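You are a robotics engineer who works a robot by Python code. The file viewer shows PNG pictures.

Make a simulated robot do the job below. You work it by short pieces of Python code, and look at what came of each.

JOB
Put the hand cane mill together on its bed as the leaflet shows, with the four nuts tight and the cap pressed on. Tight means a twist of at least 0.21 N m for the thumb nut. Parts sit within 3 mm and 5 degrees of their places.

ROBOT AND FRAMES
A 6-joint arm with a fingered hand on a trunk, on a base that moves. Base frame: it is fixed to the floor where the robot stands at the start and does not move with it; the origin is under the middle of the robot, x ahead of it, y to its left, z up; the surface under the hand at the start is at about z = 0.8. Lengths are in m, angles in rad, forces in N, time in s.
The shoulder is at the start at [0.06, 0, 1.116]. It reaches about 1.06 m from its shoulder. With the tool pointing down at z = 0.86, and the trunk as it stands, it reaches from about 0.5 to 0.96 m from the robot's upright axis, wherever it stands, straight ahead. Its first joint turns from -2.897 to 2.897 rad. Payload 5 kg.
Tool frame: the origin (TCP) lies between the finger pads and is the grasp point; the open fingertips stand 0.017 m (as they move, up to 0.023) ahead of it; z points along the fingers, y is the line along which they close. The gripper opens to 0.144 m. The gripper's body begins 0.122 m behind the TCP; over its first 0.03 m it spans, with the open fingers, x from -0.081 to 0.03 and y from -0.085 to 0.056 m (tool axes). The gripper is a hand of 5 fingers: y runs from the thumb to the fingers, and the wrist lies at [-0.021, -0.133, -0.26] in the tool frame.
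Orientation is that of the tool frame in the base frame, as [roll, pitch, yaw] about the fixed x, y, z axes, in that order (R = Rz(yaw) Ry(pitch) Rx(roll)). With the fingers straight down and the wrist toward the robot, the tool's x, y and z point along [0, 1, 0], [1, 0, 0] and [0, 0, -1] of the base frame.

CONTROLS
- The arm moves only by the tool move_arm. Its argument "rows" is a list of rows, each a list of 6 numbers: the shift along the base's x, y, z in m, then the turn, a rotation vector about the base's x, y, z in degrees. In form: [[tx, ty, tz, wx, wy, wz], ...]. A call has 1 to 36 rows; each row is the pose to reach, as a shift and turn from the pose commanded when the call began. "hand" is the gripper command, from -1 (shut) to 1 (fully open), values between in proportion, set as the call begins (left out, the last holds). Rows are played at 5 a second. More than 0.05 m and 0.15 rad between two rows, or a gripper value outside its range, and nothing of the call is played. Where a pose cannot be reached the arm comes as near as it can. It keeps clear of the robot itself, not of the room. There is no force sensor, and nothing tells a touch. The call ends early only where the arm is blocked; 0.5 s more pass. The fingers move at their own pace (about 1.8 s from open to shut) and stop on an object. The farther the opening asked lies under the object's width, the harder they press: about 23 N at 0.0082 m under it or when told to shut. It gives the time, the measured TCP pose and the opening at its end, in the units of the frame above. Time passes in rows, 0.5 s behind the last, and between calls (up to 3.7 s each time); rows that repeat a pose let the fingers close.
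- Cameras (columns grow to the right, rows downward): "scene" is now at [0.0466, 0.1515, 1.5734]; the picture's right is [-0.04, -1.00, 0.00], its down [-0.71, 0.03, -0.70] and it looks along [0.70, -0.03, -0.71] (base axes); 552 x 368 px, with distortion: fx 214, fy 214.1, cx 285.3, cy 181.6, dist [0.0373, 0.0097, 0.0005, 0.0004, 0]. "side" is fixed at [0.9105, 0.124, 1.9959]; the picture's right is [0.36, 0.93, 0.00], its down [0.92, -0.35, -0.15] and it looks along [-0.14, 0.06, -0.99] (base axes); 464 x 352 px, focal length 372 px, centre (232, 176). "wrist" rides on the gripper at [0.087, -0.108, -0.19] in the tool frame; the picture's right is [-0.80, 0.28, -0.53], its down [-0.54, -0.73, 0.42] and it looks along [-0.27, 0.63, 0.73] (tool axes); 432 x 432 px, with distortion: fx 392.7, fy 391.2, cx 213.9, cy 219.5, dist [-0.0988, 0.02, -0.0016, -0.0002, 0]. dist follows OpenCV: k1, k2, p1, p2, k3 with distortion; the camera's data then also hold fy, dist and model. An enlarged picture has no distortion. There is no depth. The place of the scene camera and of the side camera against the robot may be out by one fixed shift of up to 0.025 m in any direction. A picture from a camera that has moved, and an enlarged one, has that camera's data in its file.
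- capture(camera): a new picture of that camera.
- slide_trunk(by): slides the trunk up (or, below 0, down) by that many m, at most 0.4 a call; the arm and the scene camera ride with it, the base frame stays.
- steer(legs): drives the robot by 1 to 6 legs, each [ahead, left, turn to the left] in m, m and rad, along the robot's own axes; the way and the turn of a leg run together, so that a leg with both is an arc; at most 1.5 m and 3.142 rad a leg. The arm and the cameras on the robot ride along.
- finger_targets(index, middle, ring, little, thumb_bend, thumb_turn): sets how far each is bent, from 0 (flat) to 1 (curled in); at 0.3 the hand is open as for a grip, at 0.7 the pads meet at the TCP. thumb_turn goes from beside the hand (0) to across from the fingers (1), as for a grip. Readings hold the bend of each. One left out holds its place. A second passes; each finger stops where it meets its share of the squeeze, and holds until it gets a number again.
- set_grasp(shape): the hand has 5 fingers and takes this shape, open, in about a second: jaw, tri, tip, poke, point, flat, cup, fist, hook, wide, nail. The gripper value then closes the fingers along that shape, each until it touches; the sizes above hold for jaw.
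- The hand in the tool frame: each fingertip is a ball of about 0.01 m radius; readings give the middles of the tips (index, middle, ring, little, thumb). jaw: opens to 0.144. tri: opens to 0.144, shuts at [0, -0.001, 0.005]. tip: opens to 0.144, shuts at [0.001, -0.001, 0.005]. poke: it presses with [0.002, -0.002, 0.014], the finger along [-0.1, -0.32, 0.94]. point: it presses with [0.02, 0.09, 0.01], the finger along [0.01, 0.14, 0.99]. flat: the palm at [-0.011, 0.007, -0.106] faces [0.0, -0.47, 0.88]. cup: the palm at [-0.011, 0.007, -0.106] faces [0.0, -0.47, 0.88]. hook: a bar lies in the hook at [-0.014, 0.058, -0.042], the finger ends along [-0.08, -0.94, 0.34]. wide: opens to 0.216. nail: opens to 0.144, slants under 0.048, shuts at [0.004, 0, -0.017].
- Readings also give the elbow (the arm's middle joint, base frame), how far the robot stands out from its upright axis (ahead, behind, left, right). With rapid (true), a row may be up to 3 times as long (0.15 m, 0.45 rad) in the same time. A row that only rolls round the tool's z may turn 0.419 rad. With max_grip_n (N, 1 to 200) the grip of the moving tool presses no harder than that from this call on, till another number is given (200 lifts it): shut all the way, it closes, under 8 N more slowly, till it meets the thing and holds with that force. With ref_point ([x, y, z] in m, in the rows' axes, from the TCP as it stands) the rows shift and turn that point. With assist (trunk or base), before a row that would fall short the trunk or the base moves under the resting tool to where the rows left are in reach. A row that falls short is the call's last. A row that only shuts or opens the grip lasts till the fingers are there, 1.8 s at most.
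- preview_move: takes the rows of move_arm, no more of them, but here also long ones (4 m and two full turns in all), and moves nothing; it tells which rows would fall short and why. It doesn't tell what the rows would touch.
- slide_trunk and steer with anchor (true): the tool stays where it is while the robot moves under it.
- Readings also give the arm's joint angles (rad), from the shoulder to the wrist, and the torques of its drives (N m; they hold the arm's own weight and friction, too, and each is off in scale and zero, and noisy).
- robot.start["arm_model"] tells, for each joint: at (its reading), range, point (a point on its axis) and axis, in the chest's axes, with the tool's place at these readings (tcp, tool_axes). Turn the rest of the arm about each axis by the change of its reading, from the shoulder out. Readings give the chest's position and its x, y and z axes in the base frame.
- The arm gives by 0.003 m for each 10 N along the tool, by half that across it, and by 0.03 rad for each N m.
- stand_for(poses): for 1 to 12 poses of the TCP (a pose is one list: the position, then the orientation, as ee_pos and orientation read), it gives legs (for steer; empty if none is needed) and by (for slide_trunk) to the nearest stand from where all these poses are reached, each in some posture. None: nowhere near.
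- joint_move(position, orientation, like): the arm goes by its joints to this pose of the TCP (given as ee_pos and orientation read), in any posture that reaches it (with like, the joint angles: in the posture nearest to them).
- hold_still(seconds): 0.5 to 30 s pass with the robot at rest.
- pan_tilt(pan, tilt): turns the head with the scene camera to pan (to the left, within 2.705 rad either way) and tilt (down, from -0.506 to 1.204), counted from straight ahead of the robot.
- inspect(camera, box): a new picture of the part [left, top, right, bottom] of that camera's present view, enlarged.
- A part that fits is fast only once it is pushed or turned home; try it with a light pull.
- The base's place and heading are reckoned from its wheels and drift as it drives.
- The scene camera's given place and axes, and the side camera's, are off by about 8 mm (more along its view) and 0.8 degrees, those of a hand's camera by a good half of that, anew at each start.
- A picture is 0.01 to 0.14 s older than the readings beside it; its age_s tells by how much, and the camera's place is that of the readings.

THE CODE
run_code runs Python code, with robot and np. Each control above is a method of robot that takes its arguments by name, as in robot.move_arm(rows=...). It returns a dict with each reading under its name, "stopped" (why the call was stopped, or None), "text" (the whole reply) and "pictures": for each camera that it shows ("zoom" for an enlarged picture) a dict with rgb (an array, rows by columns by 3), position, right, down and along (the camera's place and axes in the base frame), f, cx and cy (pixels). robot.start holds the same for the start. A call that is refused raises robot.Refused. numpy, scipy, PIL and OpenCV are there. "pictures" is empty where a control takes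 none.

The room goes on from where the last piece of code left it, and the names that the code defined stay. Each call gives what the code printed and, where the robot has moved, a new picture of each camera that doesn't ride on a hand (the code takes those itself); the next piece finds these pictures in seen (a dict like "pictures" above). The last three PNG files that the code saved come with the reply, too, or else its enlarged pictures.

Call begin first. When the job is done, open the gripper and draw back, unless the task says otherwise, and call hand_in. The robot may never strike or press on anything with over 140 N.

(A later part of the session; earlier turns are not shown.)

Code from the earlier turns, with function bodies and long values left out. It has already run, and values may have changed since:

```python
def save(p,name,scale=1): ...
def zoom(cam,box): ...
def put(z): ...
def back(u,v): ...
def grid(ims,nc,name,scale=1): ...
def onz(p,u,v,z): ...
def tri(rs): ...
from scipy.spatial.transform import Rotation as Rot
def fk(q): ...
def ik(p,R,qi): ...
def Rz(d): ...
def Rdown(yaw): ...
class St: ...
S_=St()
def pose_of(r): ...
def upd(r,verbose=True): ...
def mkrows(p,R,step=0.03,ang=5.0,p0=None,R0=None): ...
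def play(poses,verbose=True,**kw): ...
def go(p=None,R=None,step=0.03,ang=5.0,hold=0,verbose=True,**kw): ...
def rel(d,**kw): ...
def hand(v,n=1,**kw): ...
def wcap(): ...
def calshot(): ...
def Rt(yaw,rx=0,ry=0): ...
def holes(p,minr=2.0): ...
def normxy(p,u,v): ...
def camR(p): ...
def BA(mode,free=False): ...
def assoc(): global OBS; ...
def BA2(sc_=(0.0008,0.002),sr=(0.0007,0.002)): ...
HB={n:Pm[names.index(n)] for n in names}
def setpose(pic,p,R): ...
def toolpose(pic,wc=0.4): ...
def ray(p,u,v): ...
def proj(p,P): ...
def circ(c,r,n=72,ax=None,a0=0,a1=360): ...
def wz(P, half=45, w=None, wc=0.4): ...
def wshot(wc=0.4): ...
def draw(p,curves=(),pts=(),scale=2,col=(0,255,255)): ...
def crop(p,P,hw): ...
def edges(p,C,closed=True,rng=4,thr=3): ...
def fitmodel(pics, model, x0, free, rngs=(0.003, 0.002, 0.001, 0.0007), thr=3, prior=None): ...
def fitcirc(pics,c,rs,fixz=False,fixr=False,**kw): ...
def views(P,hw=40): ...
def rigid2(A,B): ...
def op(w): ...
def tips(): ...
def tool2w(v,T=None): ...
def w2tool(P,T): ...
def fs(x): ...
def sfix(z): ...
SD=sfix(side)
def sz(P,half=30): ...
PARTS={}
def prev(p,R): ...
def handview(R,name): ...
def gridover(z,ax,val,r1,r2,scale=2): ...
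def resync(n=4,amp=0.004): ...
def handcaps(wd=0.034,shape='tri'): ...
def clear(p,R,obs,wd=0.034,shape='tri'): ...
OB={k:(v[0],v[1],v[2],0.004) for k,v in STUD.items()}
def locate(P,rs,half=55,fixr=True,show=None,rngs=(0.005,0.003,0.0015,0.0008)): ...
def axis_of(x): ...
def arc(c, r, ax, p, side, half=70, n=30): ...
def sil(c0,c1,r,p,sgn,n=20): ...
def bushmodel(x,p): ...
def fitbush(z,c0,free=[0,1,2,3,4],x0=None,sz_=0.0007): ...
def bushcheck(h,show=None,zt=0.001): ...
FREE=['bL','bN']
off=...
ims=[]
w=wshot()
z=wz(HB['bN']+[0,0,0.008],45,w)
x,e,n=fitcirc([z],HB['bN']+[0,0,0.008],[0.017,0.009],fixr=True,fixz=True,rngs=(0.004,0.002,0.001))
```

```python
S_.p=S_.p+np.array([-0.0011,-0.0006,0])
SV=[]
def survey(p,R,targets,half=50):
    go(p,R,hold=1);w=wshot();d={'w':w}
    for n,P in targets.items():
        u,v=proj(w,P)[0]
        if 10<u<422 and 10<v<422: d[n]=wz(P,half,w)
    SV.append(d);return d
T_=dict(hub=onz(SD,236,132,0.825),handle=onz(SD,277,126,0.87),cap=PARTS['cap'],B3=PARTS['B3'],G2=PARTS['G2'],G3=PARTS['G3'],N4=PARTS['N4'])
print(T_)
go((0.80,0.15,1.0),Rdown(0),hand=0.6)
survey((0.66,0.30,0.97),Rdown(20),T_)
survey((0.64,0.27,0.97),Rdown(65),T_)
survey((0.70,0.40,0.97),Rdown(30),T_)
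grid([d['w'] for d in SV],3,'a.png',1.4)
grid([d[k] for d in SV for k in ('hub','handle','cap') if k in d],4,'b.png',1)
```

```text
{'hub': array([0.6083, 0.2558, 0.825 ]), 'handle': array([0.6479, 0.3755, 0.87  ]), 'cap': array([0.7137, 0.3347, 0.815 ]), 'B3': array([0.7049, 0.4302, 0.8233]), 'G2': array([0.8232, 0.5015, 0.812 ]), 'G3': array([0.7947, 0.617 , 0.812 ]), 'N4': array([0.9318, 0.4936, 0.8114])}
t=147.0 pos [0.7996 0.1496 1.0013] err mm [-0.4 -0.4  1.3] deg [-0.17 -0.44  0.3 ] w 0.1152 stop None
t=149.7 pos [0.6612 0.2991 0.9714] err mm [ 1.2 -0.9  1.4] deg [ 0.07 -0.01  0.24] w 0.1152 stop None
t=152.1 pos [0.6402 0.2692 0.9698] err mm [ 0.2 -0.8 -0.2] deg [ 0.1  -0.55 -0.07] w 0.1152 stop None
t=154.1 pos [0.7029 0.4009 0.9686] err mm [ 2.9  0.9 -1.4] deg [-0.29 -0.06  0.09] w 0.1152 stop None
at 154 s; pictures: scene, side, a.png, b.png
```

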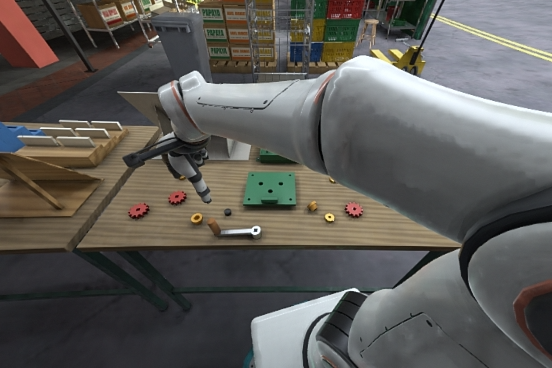

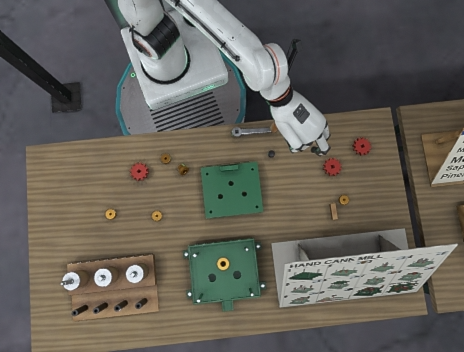

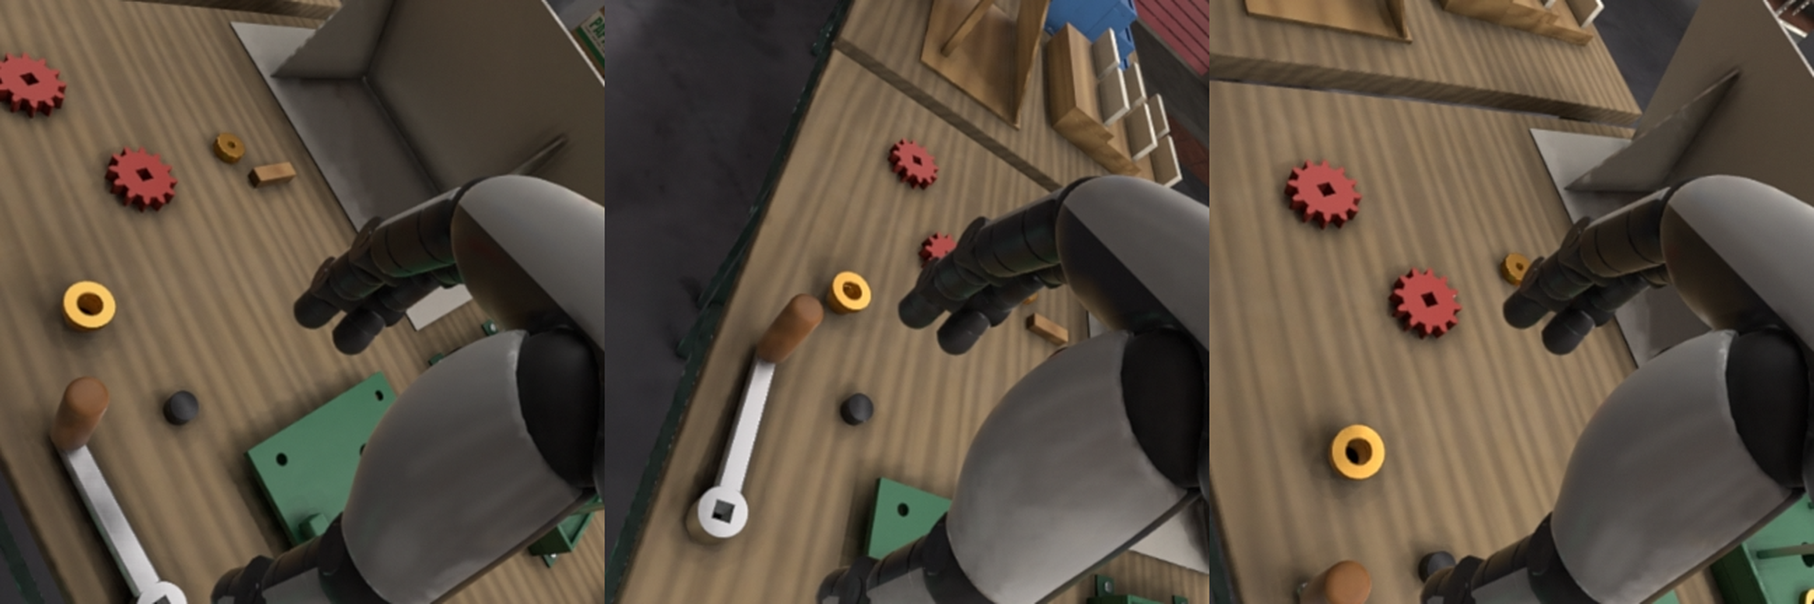

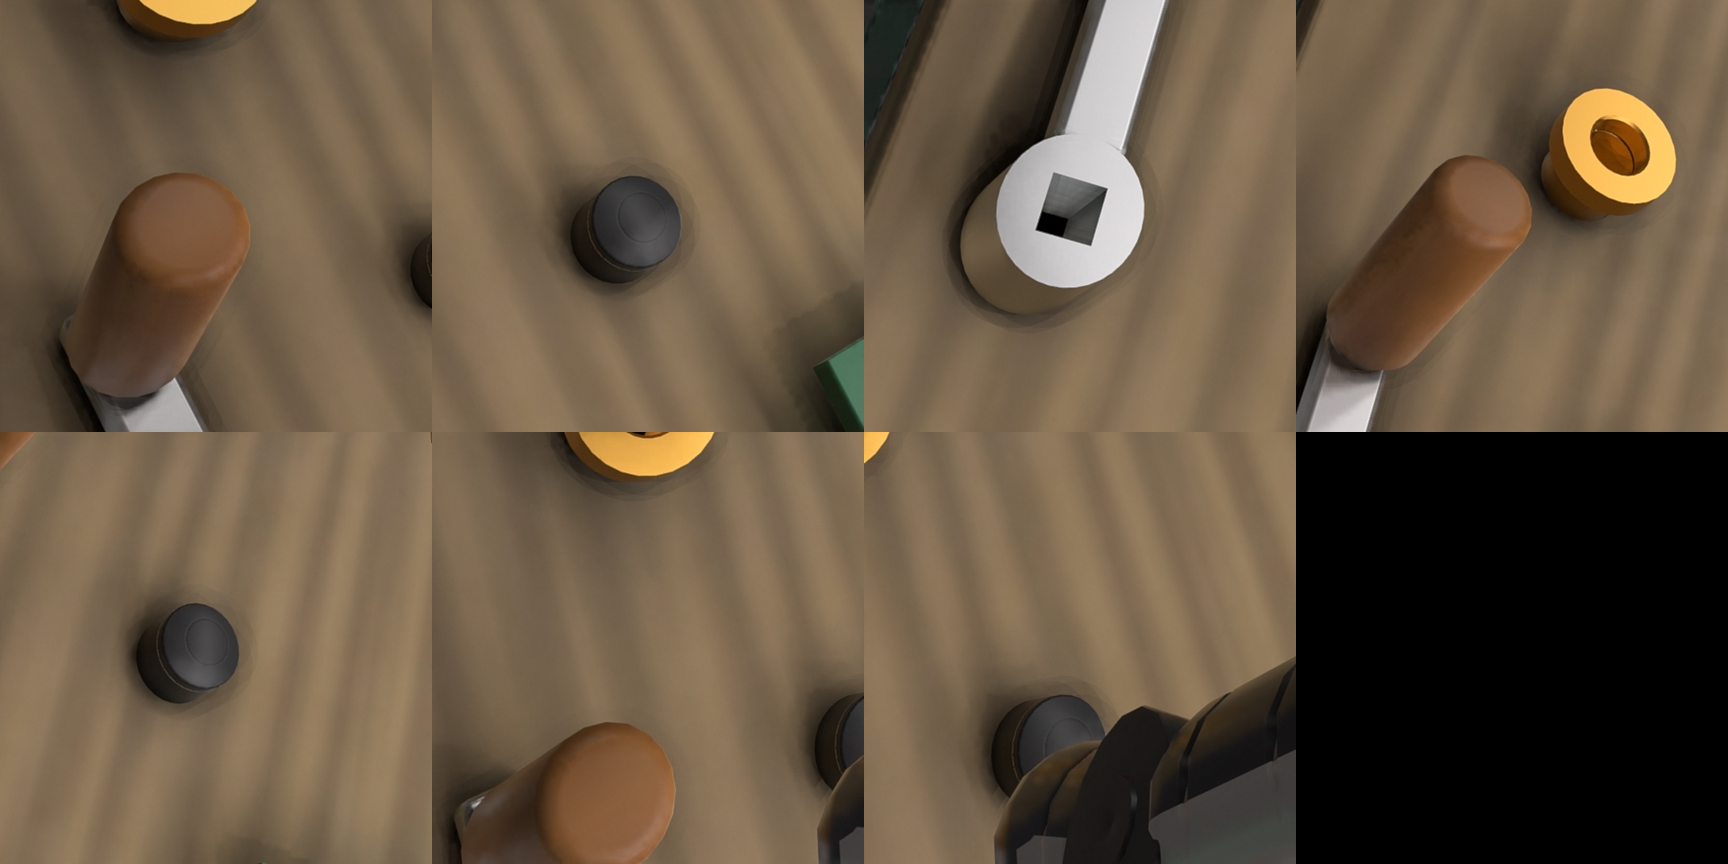

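```python
HT,e=tri([ray(SV[0]['handle'],185,220),ray(SV[1]['handle'],192,196),ray(SV[2]['handle'],184,355)]);print('handle top',HT,e)
CT,e=tri([ray(SV[0]['cap'],211,215),ray(SV[1]['cap'],207,209)]);print('cap top',CT,e)
x,e,n=fitcirc([d['B3'] for d in SV if 'B3' in d],PARTS['B3'],[0.017,0.009],fixr=True,rngs=(0.005,0.003,0.0015,0.0008));print(x,e);P=np.r_[x[:2],0.8233]
ob={'handle':(HT[0],HT[1],HT[2],0.012),'cap':(CT[0],CT[1],CT[2],0.01)}
print([(y,round(clear(P,Rdown(y),ob,0.056)[0]*1e3)) for y in range(-30,100,10)])
def fitbush(z,c0,free=[0,1,2,3,4],x0=None,sz_=0.0007):
    x0=np.r_[c0,0,0,0.008,0.024,0.0114] if x0 is None else x0
    return fitmodel([z],bushmodel,x0,[0,1,3,4],rngs=(0.002,0.0015,0.001,0.0006))
def pickround(P,rs,yaw,wopen,zg,f=8,ims=None,half=60,zapp=1.0,yoff=0.0005,wpre=None):
    P=np.array(P)
    go(np.r_[P[:2],zapp],Rdown(yaw),hand=op(wopen),verbose=False)
    go(P+[0,0,0.045],hold=1,verbose=False)
    Pa,e=locate(P,rs,show=ims,half=half);assert e<0.25
    go(Pa+[0,0,0.02]-S_.R@[0,yoff,0],step=0.015,hold=1,verbose=False)
    Pb,e=locate(Pa,rs,show=None,half=half);assert e<0.25 and np.linalg.norm(Pa-Pb)<0.003
    P=(Pa+Pb)/2
    go(np.r_[P[:2],zg]-S_.R@[0,yoff,0],step=0.008,hold=1)
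    P2,e=locate(P,rs,show=ims,half=half);assert e<0.25 and np.linalg.norm(P2-P)<0.003
    if wpre: hand(op(wpre),verbose=False)
    hand(-1,n=2,max_grip_n=f);print(tips())
    return P
```

```text
handle top [0.6406 0.378  0.8724] [0.0008880750650550771, 0.0006238167933333682, 0.0004588836030370348]
cap top [0.7118 0.3361 0.8131] [0.0007769509013127714, 0.0007769509013125169]
[0.7011 0.4299 0.8216 0.017  0.009 ] 0.08537166252047994
[(-30, 9), (-20, 16), (-10, 25), (0, 30), (10, 21), (20, 12), (30, 5), (40, 0), (50, 1), (60, 6), (70, 13), (80, 23), (90, 32)]
at 154 s; pictures: none, as the robot has not moved
```

```python
ims=[]
pickround([0.7015,0.430,0.823],[0.017,0.009],0,0.056,0.8240,ims=ims,wpre=0.042,zapp=0.97)
rel([0,0,0.03],step=0.008,hold=1);rel([0,0,0.14],verbose=False)
go((0.86,0.12,1.0),Rdown(-10),verbose=False)
go(np.r_[HB['bL'][:2]-[0.001,0],1.0],Rdown(-27),hold=1)
print([(y,round(clear(np.r_[HB['bL'][:2],0.856]-Rdown(y)@[0,0.0014,0],Rdown(y),OB,0.042)[0]*1e3)) for y in range(-45,-10,3)])
w=wshot();ims.append(w)
ims.append(zoom('side',[190,200,330,320]))
grid(ims,2,'a.png',1.5)
```

```text
locate [0.7007 0.4297 0.823  0.017  0.009 ] d mm [-0.8 -0.3  0. ] res 0.043 144
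locate [0.7009 0.4298 0.823  0.017  0.009 ] d mm [0.2 0.1 0. ] res 0.044 142
t=159.4 pos [0.7002 0.429  0.8245] err mm [-0.1 -0.7  0.5] deg [-0.11 -0.03  0.3 ] w 0.0564 stop None
locate [0.7009 0.4293 0.823  0.017  0.009 ] d mm [ 0.1 -0.4  0. ] res 0.078 136
t=162.2 pos [0.7001 0.4291 0.8245] err mm [-0.2 -0.6  0.5] deg [-0.11 -0.03  0.3 ] w 0.027 stop None
[[ 0.0121  0.0209  0.0051]
 [-0.0112  0.0207  0.0059]
 [-0.0005 -0.0251  0.004 ]]
t=163.5 pos [0.7017 0.4305 0.8532] err mm [ 1.4  0.8 -0.8] deg [-0.11 -0.15  0.3 ] w 0.024 stop None
t=170.5 pos [1.0186 0.097  1.0001] err mm [-0.3 -0.2  0.1] deg [-0.19  0.26 -0.09] w 0.0253 stop None
[(-45, 9), (-42, 7), (-39, 6), (-36, 6), (-33, 6), (-30, 6), (-27, 6), (-24, 7), (-21, 7), (-18, 4), (-15, 2), (-12, 0)]
at 170 s; pictures: scene, side, a.png
```

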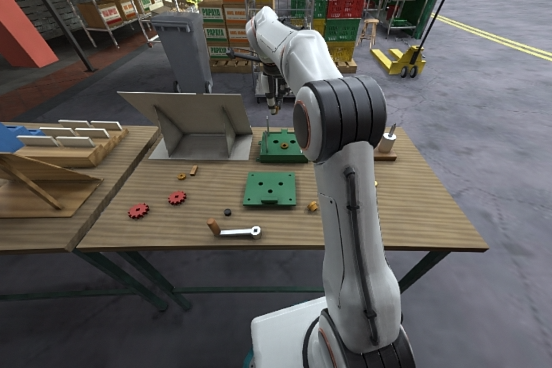

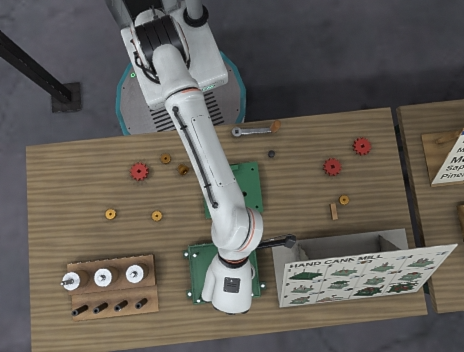

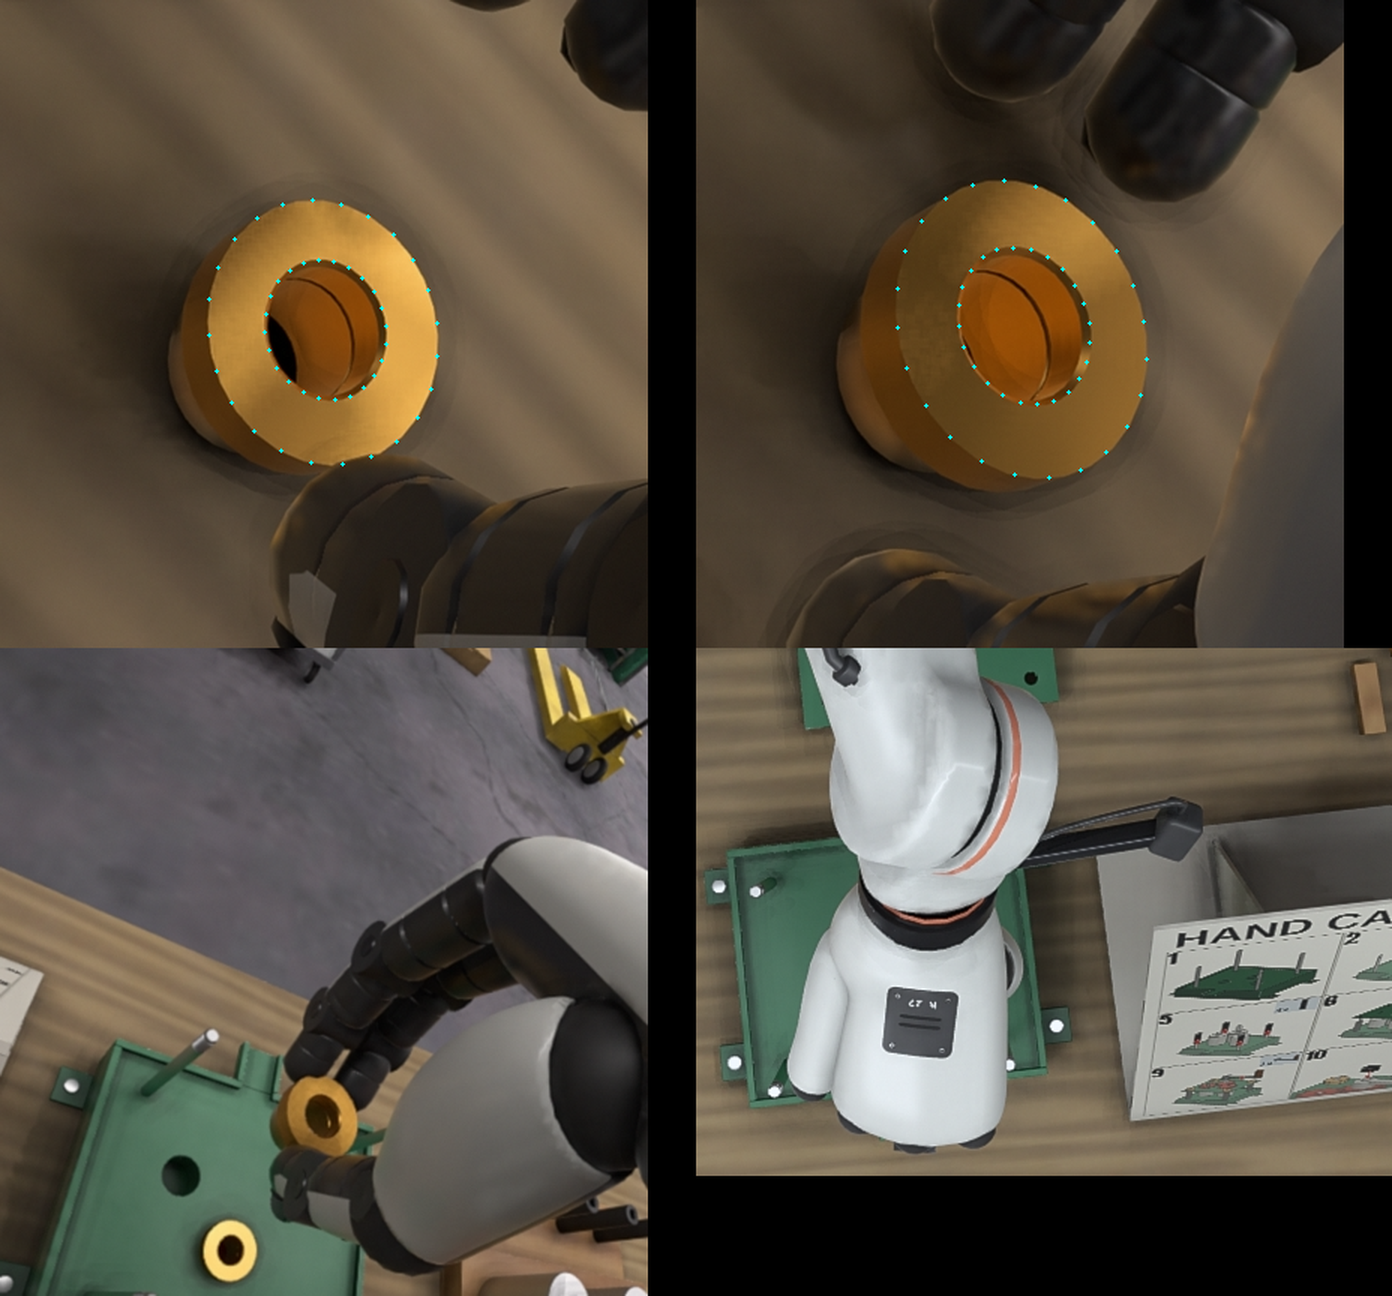

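```python
def bushcheck(h,show=None,zt=0.001):
    w=wshot();z=wz(tool2w([0,0,0.008]),55,w)
    x,e,n=fitbush(z,tool2w([0,0.001,zt],z['tool']))
    bot=x[:3]-axis_of(x)*0.024
    ds=[]
    refs=[(HB[k],[0.0123]) for k in FREE if not(k==h and S_.p[2]<0.89)]+[(HB[k]+[0,0,0.008],[0.017,0.009]) for k in DONE]
    for P,rs in refs:
        u,v=proj(w,P)[0]
        if not(20<u<412 and 20<v<412): continue
        zz=wz(P,42,w);xx,ee,nn=fitcirc([zz],P,rs,fixz=True,fixr=True,rngs=(0.002,0.001,0.0007))
        print('  ref',np.round((xx[:3]-P)*1e3,1),round(ee,3),nn)
        if ee<0.12 and nn>50*len(rs) and len(rs)==1: ds.append(xx[:3]-P)
    d=np.mean(ds,0) if ds else np.zeros(3)
    off=bot-HB[h]-d
    print('in hand',np.round(w2tool(x[:3],z['tool'])*1e3,1),'tilt',np.round(np.degrees(x[3:5]),1),'scene d',np.round(d*1e3,1),len(ds),'bottom-hole mm',np.round(off*1e3,1),'res %.3f'%e)
    if show is not None: show.append(draw(z,[C[::2] for C,_ in bushmodel(x,z)]+[circ(HB[h]+d,0.0123,24)],scale=1))
    return off,x
FREE=['bL','bR'];DONE=['bN']
ims=[]
go(np.r_[HB['bL'][:2]-[0.001,-0.0005],0.94],Rdown(-25),step=0.02,verbose=False)
go(np.r_[S_.p[:2],0.90],step=0.01,hold=1)
off,x=bushcheck('bL',ims);ims.append(wshot())
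rel([-off[0],-off[1],-off[2]+0.004],step=0.006,hold=1)
off,x=bushcheck('bL',ims);ims.append(wshot())
grid(ims,2,'a.png',1.5)
```

```text
t=173.0 pos [1.0206 0.0978 0.9002] err mm [1.7 0.1 0.2] deg [-0.58  0.24  0.32] w 0.025 stop None
  ref [ 0.2 -0.5  0. ] 0.094 60
  ref [ 0.9 -1.   0. ] 0.16 12
  ref [ 0.3 -0.7  0. ] 0.036 94
in hand [-0.4 -0.4  1. ] tilt [-0.2 -0.1] scene d [ 0.2 -0.5  0. ] 1 bottom-hole mm [-1.   0.8 36.6] res 0.040
t=174.6 pos [1.0202 0.0984 0.8672] err mm [ 0.3  1.5 -0.2] deg [-0.58  0.24  0.32] w 0.0241 stop None
numpy/_core/fromnumeric.py:3860: RuntimeWarning: Mean of empty slice.
  return _methods._mean(a, axis=axis, dtype=dtype,
numpy/_core/_methods.py:144: RuntimeWarning: invalid value encountered in scalar divide
  ret = ret.dtype.type(ret / rcount)
  ref [0. 0. 0.] nan 0
  ref [-0.3 -0.3  0. ] 0.038 63
in hand [-0.2 -0.3  1. ] tilt [0.8 0.8] scene d [0. 0. 0.] 0 bottom-hole mm [-0.6 -0.3  3.6] res 0.042
at 175 s; pictures: scene, side, a.png
```

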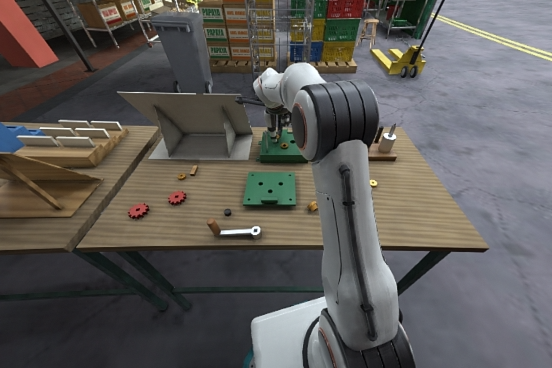

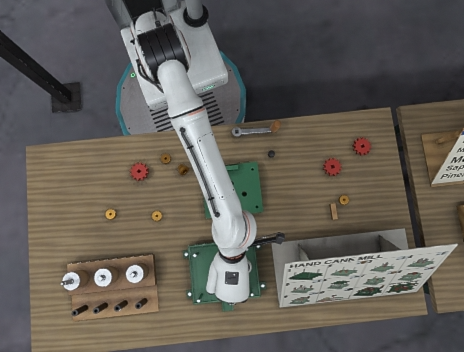

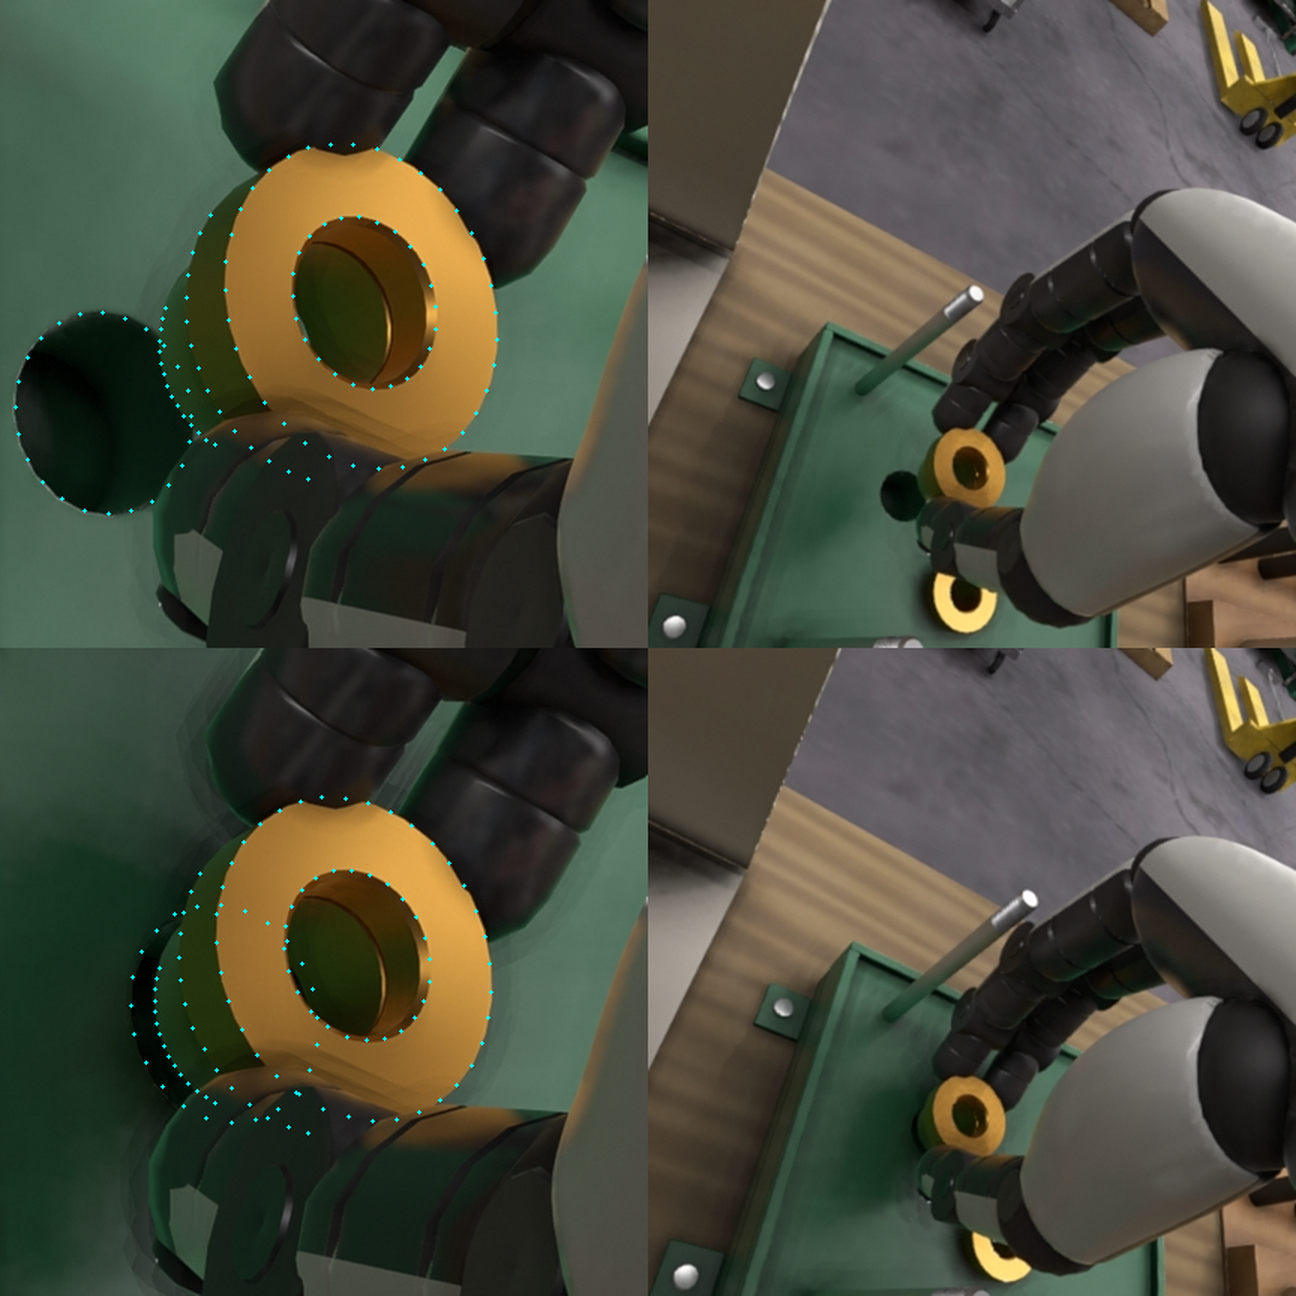

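```python
ims=[]
rel([0.0002,0,-0.007],step=0.002,hold=1)
off,x=bushcheck('bL',ims)
assert abs(x[3:5]).max()<0.07
rel([0,0,-0.004],step=0.002,hold=1)
ims.append(wz(tool2w([0,0,0.008]),55))
hand(op(0.04),n=2)
rel([0,0,0.05],step=0.008,hold=1)
P,e=locate(HB['bL']+[0,0,0.008],[0.017,0.009],show=ims,half=45)
rel([0,0,0.10],step=0.02)
grid(ims,3,'a.png',1.2)
```

```text
t=176.0 pos [1.0206 0.0971 0.8592] err mm [ 0.5  0.2 -1.2] deg [-0.58  0.24  0.32] w 0.0239 stop None
  ref [0. 0. 0.] nan 0
  ref [-0.2 -0.3  0. ] 0.034 52
in hand [-0.3 -0.5  1. ] tilt [1.4 2.2] scene d [0. 0. 0.] 0 bottom-hole mm [-0.7 -1.3 -3.7] res 0.053
t=176.9 pos [1.0195 0.0983 0.8579] err mm [-0.6  1.4  1.5] deg [-0.58  0.24  0.32] w 0.0234 stop None
t=178.6 pos [1.0203 0.0968 0.8568] err mm [ 0.2 -0.1  0.4] deg [-0.43  0.3   0.32] w 0.0426 stop None
t=180.4 pos [1.0207 0.0969 0.9073] err mm [ 0.6 -0.   0.9] deg [-0.48  0.2   0.2 ] w 0.0398 stop None
locate [1.0199 0.0962 0.8468 0.017  0.009 ] d mm [ 0. -1.  0.] res 0.070 134
t=181.9 pos [1.0194 0.0967 1.0067] err mm [-0.7 -0.2  0.3] deg [-0.58  0.24  0.32] w 0.0398 stop None
at 182 s; pictures: scene, side, a.png
```

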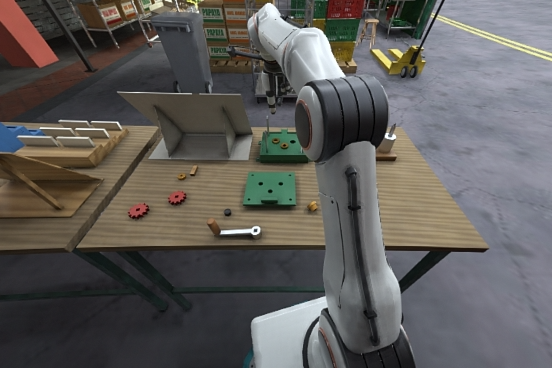

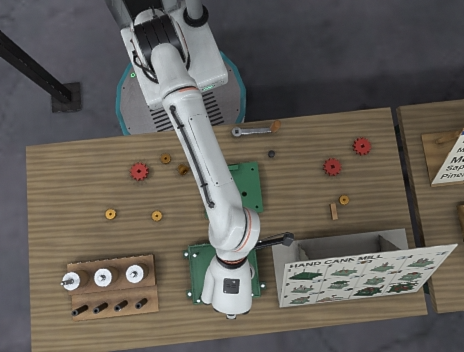

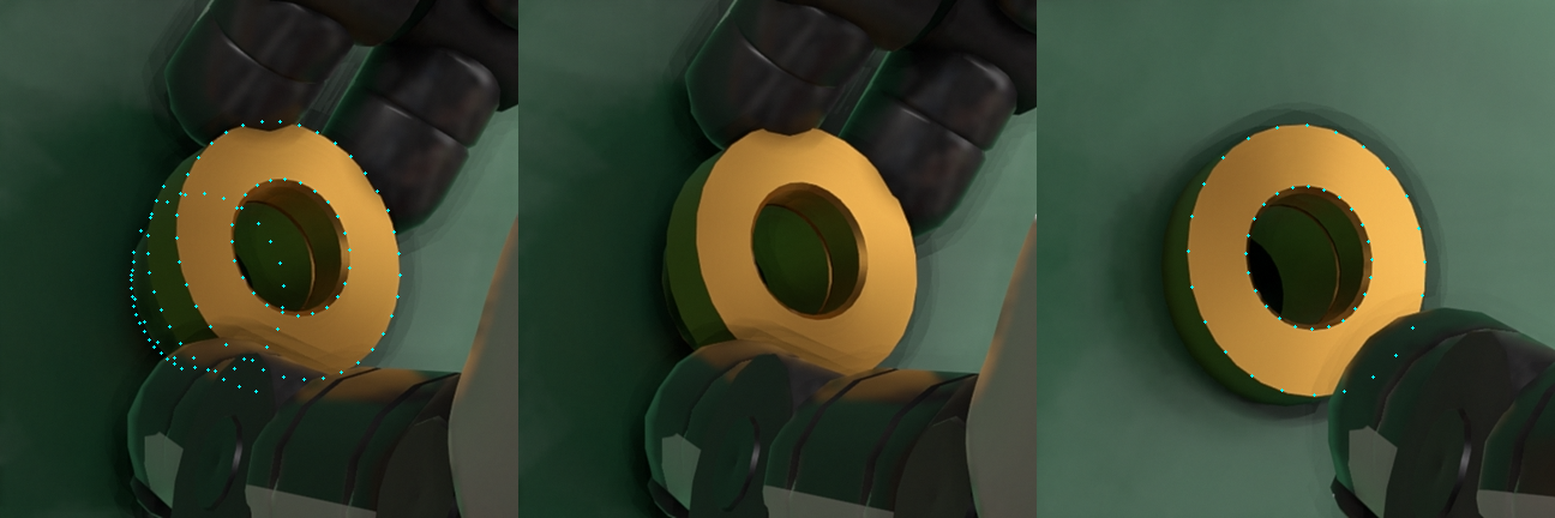

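```python
go((0.80,0.02,1.0),Rdown(20),verbose=False)
r=robot.set_grasp(shape='tip')
zs=[sz(PARTS['tip'],25)]
def chestT():
    return np.array(S_.r['chest position']),np.array(S_.r['chest axes']).T
def ikw(p,R,q=None):
    c,A=chestT();return ik(A.T@(np.array(p)-c),A.T@R,np.array(S_.r['joint angles']) if q is None else q)
def ikpath(poses,q=None):
    q=np.array(S_.r['joint angles']) if q is None else q;p0,R0=S_.p,S_.R;out=[]
    for p,R in poses:
        worst=0;m6=9
        for pp,RR in mkrows(p,R,0.03,8,p0,R0):
            q,e=ikw(pp,RR,q);worst=max(worst,e);m6=min(m6,abs(q[5]))
        p0,R0=np.array(p),R;out.append(q);print(np.array(p),'q',np.round(q,2),'err %.4f min|q6| %.2f'%(worst,m6))
    return out
def Rlean(yaw,lean): return Rdown(yaw)@Rot.from_euler('y',lean,degrees=True).as_matrix()
print(Rlean(103,15))
Pt=np.array([0.662,0.058,0.82])
ikpath([(Pt+[0,0,0.12],Rdown(50)),(Pt+[0,0,0.12],Rlean(103,15)),(Pt,Rlean(103,15)),(Pt+[0,0,0.1],Rlean(103,15)),((0.76,0.0,0.92),Rlean(60,15)),((0.76,0.0,0.92),Rlean(60,-50)),((0.76,0.0,0.825),Rlean(60,-50))])
```

```text
[[-0.9412 -0.225  -0.2522]
 [-0.2173  0.9744 -0.0582]
 [ 0.2588  0.     -0.9659]]
[0.662 0.058 0.94 ] q [ 0.52 -0.2   0.    2.13  0.3   1.39 -2.05] err 0.0000 min|q6| 1.12
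[0.662 0.058 0.94 ] q [ 0.34  0.27  0.    1.64 -0.38  2.23 -2.87] err 0.0000 min|q6| 1.51
[0.662 0.058 0.82 ] q [ 0.34  0.4   0.    1.78 -0.18  1.87 -2.78] err 0.0000 min|q6| 1.87
[0.662 0.058 0.92 ] q [ 0.34  0.29  0.    1.67 -0.34  2.16 -2.85] err 0.0000 min|q6| 1.94
[0.76 0.   0.92] q [ 0.52  0.39  0.    1.53  0.08  1.81 -2.19] err 0.0000 min|q6| 1.81
[0.76 0.   0.92] q [ 0.48 -0.3   0.    2.43  1.15  0.7  -3.  ] err 0.0170 min|q6| 0.70
[0.76  0.    0.825] q [ 0.41 -0.15  0.    2.44  1.23  0.57 -3.  ] err 0.0605 min|q6| 0.57
at 186 s; pictures: scene, side, 312_zoom.png
```

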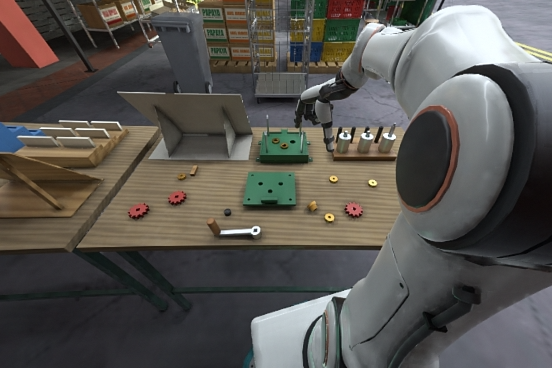

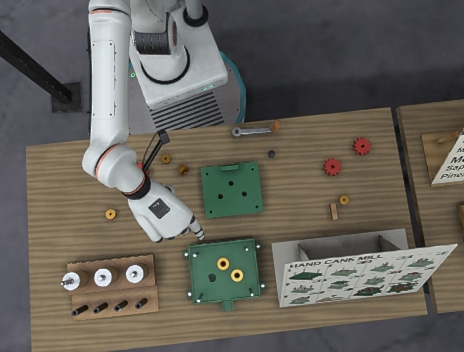

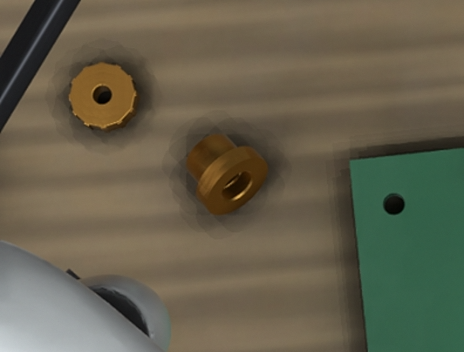

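```python
for y in (0,15,30):
    print(y);ikpath([(Pt+[0,0,0.12],Rdown(50)),(Pt+[0,0,0.1],Rlean(103,18)),((0.75,0.0,0.93),Rlean(y,18)),((0.75,0.0,0.93),Rlean(y,-45)),((0.75,0.0,0.825),Rlean(y,-45))])
go(Pt+[0.01,0,0.13],Rdown(60),hand=op(0.058),verbose=False)
go(Pt+[0.0,0,0.10],Rlean(103,18),hold=1)
w=wshot();z=wz(Pt,45,w);zs.append(z)
def axis_hp(h,e): return np.array([np.cos(e)*np.cos(h),np.cos(e)*np.sin(h),np.sin(e)])
def lyingmodel(x,p):
    a=axis_hp(x[3],x[4]);c=x[:3];v=p['position']-c;out=[]
    if v@a>0: out+=[(circ(c,0.017,60,a),True),(circ(c,0.009,40,a),True),(arc(c-a*0.008,0.017,a,p,1,70),False),(arc(c-a*0.024,0.0114,a,p,1,70),False)]
    else: out+=[(arc(c,0.017,a,p,1,80),False),(arc(c-a*0.008,0.017,a,p,1,80),False),(circ(c-a*0.024,0.0114,40,a),True)]
    out+=[(sil(c-a*0.015,c-a*0.023,0.0114,p,s,10),False) for s in (-1,1)]
    return out
c0=onz(zs[0],237,185,0.8165+0.003)
x,e,n=fitmodel(zs[:1],lyingmodel,np.r_[c0,np.radians(13),np.radians(19.3)],[0,1,3],rngs=(0.002,0.0015,0.001));print(x,np.degrees(x[3:]),e,n)
xl=x
grid([draw(q,[C[::2] for C,_ in lyingmodel(x,q)]) for q in zs],2,'a.png')
```

```text
0
[0.662 0.058 0.94 ] q [ 0.52 -0.2   0.    2.13  0.3   1.39 -2.05] err 0.0000 min|q6| 1.12
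[0.662 0.058 0.92 ] q [ 0.33  0.32  0.    1.64 -0.38  2.22 -2.84] err 0.0000 min|q6| 1.51
[0.75 0.   0.93] q [ 0.58 -0.05  0.    2.06  0.53  1.   -1.2 ] err 0.0000 min|q6| 1.00
[0.75 0.   0.93] q [-0.13 -0.18  0.    2.3  -1.48  0.86  0.51] err 0.0000 min|q6| 0.57
[0.75  0.    0.825] q [-0.13  0.02  0.    2.41 -1.82  0.81  0.99] err 0.0000 min|q6| 0.81
15
[0.662 0.058 0.94 ] q [ 0.52 -0.2   0.    2.13  0.3   1.39 -2.05] err 0.0000 min|q6| 1.12
[0.662 0.058 0.92 ] q [ 0.33  0.32  0.    1.64 -0.38  2.22 -2.84] err 0.0000 min|q6| 1.51
[0.75 0.   0.93] q [ 0.6   0.07  0.    1.93  0.46  1.23 -1.48] err 0.0000 min|q6| 1.23
[0.75 0.   0.93] q [-0.01 -0.31  0.    2.41 -1.41  0.5   0.41] err 0.0000 min|q6| 0.41
[0.75  0.    0.825] q [-0.01 -0.09  0.    2.53 -2.14  0.53  1.19] err 0.0000 min|q6| 0.48
30
[0.662 0.058 0.94 ] q [ 0.52 -0.2   0.    2.13  0.3   1.39 -2.05] err 0.0000 min|q6| 1.12
[0.662 0.058 0.92 ] q [ 0.33  0.32  0.    1.64 -0.38  2.22 -2.84] err 0.0000 min|q6| 1.51
[0.75 0.   0.93] q [ 0.6   0.18  0.    1.79  0.34  1.45 -1.72] err 0.0000 min|q6| 1.45
[0.75 0.   0.93] q [ 0.16 -0.39  0.    2.48 -0.65  0.12 -0.4 ] err 0.0000 min|q6| 0.12
[0.75  0.    0.825] q [ 0.14 -0.15  0.    2.57 -2.86  0.28  1.75] err 0.0083 min|q6| 0.07
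t=192.6 pos [0.6618 0.0582 0.9205] err mm [-0.2  0.2  0.5] deg [ 0.27 -0.3   0.32] w 0.0594 stop None
[0.6663 0.0581 0.8195 0.3653 0.3368] [20.9306 19.3   ] 0.1348674108313871 134
at 193 s; pictures: scene, side, a.png
```

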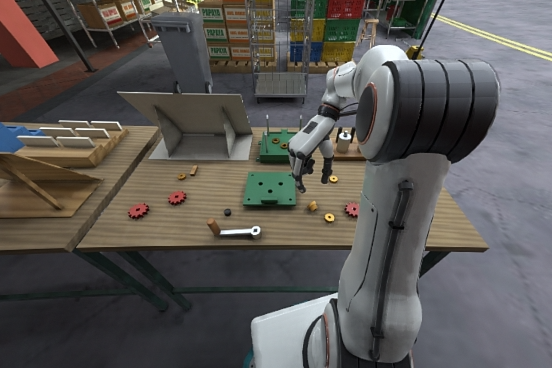

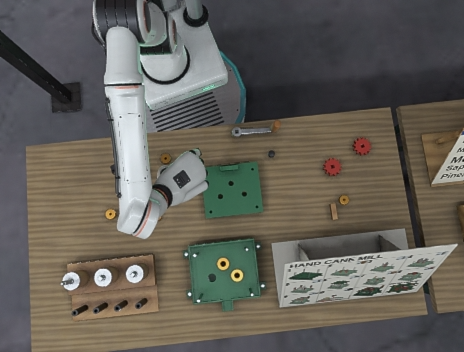

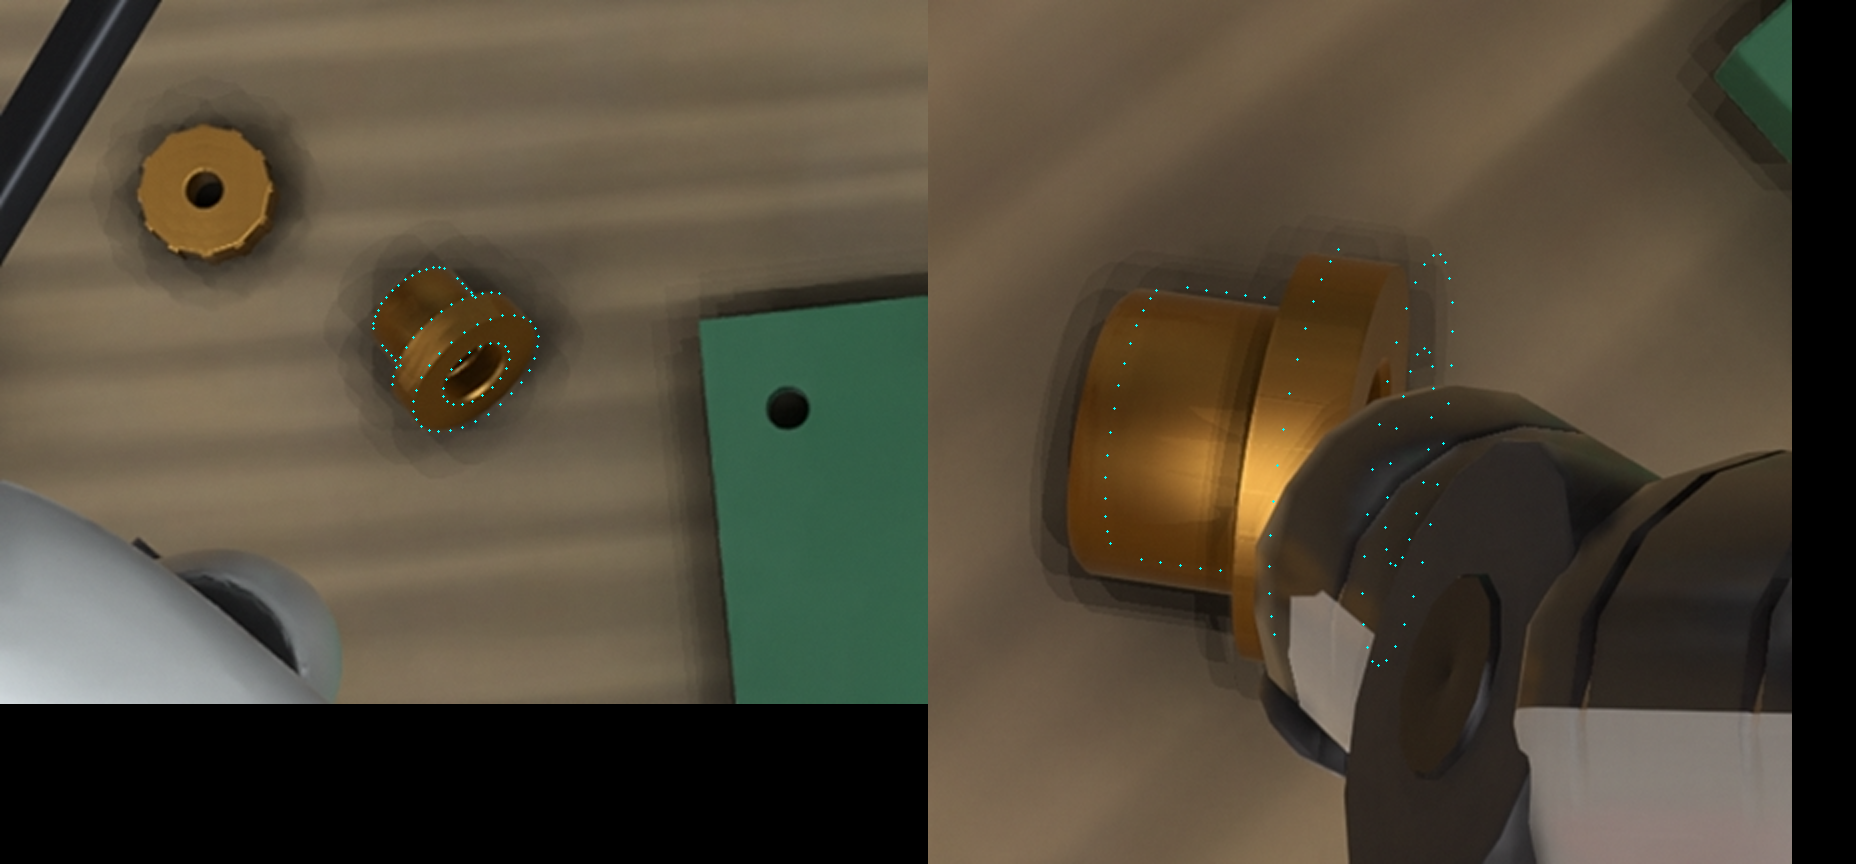

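```python
x0=xl.copy();x0[:2]+=[-0.0028,-0.001];x0[2]=0.8183
x,e,n=fitmodel(zs[1:],lyingmodel,x0,[0,1,3],rngs=(0.002,0.0015,0.001));print(x,np.degrees(x[3:]),e,n)
ims=[draw(zs[1],[C[::2] for C,_ in lyingmodel(x,zs[1])],scale=1)]
h=np.degrees(x[3]);cm=x[:3]-axis_hp(*x[3:])*0.004
R=Rlean(h+90,16)
ikpath([(cm+[0,0,0.04],R),(cm+[0,0,0.004],R)])
go(cm-R@[0,0,0.045],R,step=0.015,hold=1)
w=wshot();z=wz(cm,45,w)
x,e,n=fitmodel([z],lyingmodel,x,[0,1,3,4],rngs=(0.002,0.0015,0.001));print(x,np.degrees(x[3:]),e,n)
ims+=[draw(z,[C[::2] for C,_ in lyingmodel(x,z)],scale=1),w]
xl=x
grid(ims,3,'a.png',1.4)
```

```text
[0.6641 0.0564 0.8183 0.3527 0.3368] [20.2092 19.3   ] 0.13001981007984023 113
[0.6605 0.0551 0.857 ] q [ 0.31  0.38  0.    1.71 -0.33  2.04 -2.9 ] err 0.0000 min|q6| 2.04
[0.6605 0.0551 0.821 ] q [ 0.31  0.42  0.    1.74 -0.28  1.94 -2.87] err 0.0000 min|q6| 1.94
t=194.1 pos [0.672  0.0596 0.8594] err mm [-0.2  0.3 -0.8] deg [-0.11  0.19  0.17] w 0.0594 stop None
[0.6651 0.0565 0.8183 0.3809 0.3012] [21.8261 17.2574] 0.06789691956938286 171
at 194 s; pictures: scene, side, a.png
```

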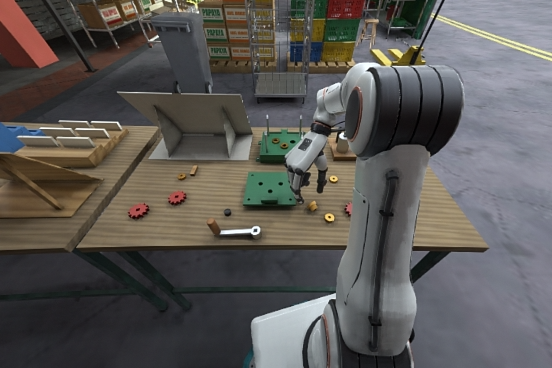

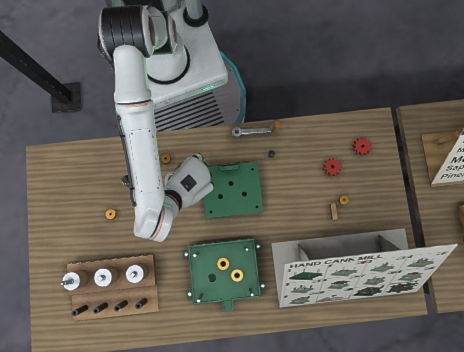

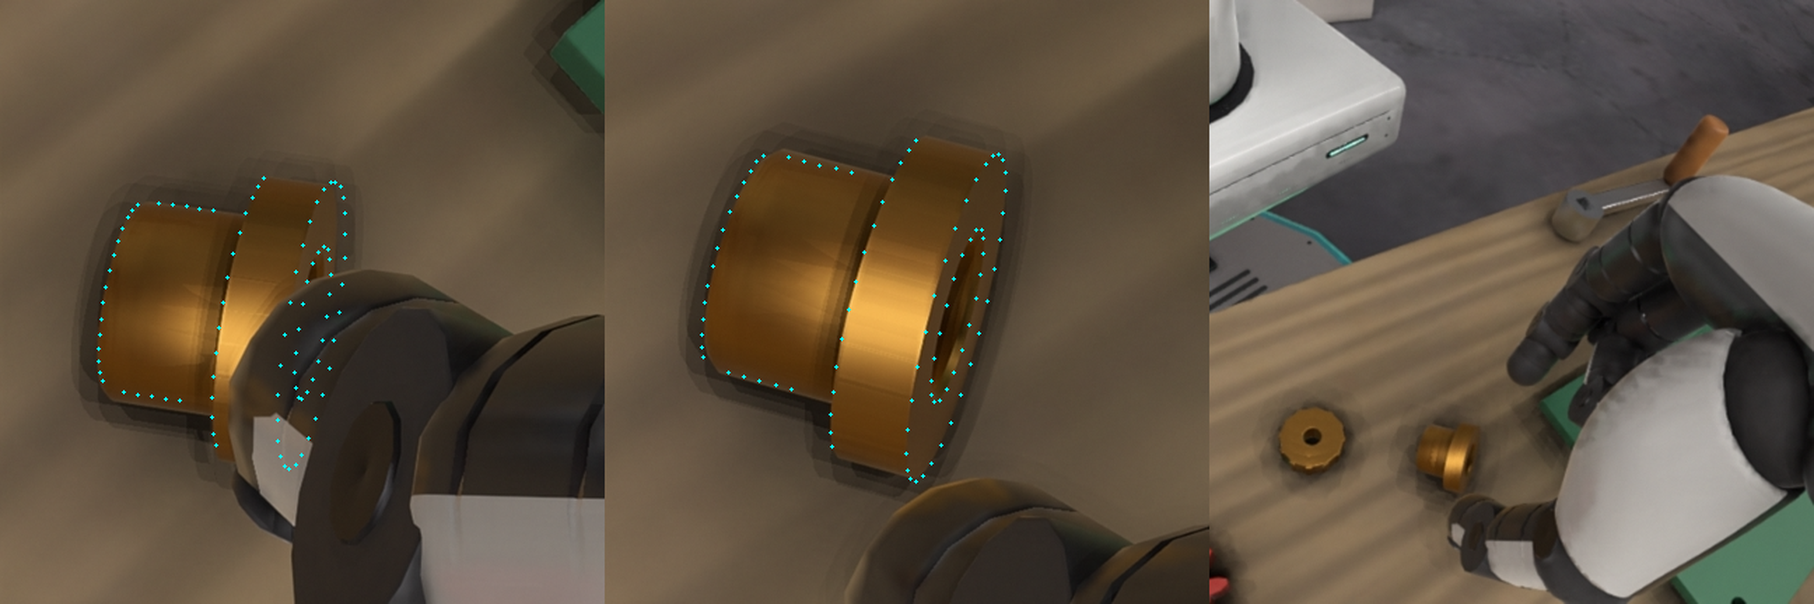

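```python
a=axis_hp(xl[3],np.radians(18));cm=np.array([0.6648,0.0565,0.8183])-a*0.004
R=Rlean(111,16)
go(cm-R@[0.0003,0,0.0048],R,step=0.008,hold=1,hand=op(0.05))
w=wshot();z=wz(cm,60,w)
x,e,n=fitmodel([z],lyingmodel,xl,[0,1,3,4],rngs=(0.002,0.0015,0.001));print(x,np.degrees(x[3:]),e,n)
cmt=w2tool(x[:3]-axis_hp(*x[3:])*0.004,z['tool']);print('flange centre in tool',cmt,tips())
ims=[draw(z,[C[::2] for C,_ in lyingmodel(x,z)],scale=1)]
assert abs(cmt[0])<0.002 and e<0.2
hand(op(0.04),verbose=False)
hand(-1,n=2,max_grip_n=8);print(tips())
ims.append(wz(cm,60))
rel([0,0,0.025],step=0.006,hold=1);print(tips())
ims.append(wz(tool2w([0,0,0.005]),60))
grid(ims,3,'a.png',1.4)
```

```text
t=195.5 pos [0.6638 0.0564 0.8225] err mm [1.  0.7 0.9] deg [ 0.1  -0.16  0.34] w 0.0521 stop None
[0.6655 0.0555 0.8183 0.3806 0.3005] [21.8096 17.2175] 0.0877468680473853 144
flange centre in tool [ 0.0005 -0.0012  0.0053] [[ 0.0002  0.035   0.0052]
 [-0.0129 -0.0057 -0.0678]
 [-0.0005 -0.0363  0.0032]]
t=198.3 pos [0.6641 0.0566 0.8226] err mm [1.3 0.9 1. ] deg [ 0.1  -0.16  0.22] w 0.0263 stop None
[[ 0.0001  0.0215  0.006 ]
 [-0.0125 -0.0069 -0.0771]
 [-0.0002 -0.0267  0.0043]]
t=200.0 pos [0.6642 0.0557 0.8478] err mm [1.4 0.  1.2] deg [ 0.1  -0.16  0.22] w 0.0263 stop None
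[[ 0.0001  0.0215  0.006 ]
 [-0.0129 -0.0038 -0.0834]
 [-0.0002 -0.0267  0.0043]]
at 200 s; pictures: scene, side, a.png
```

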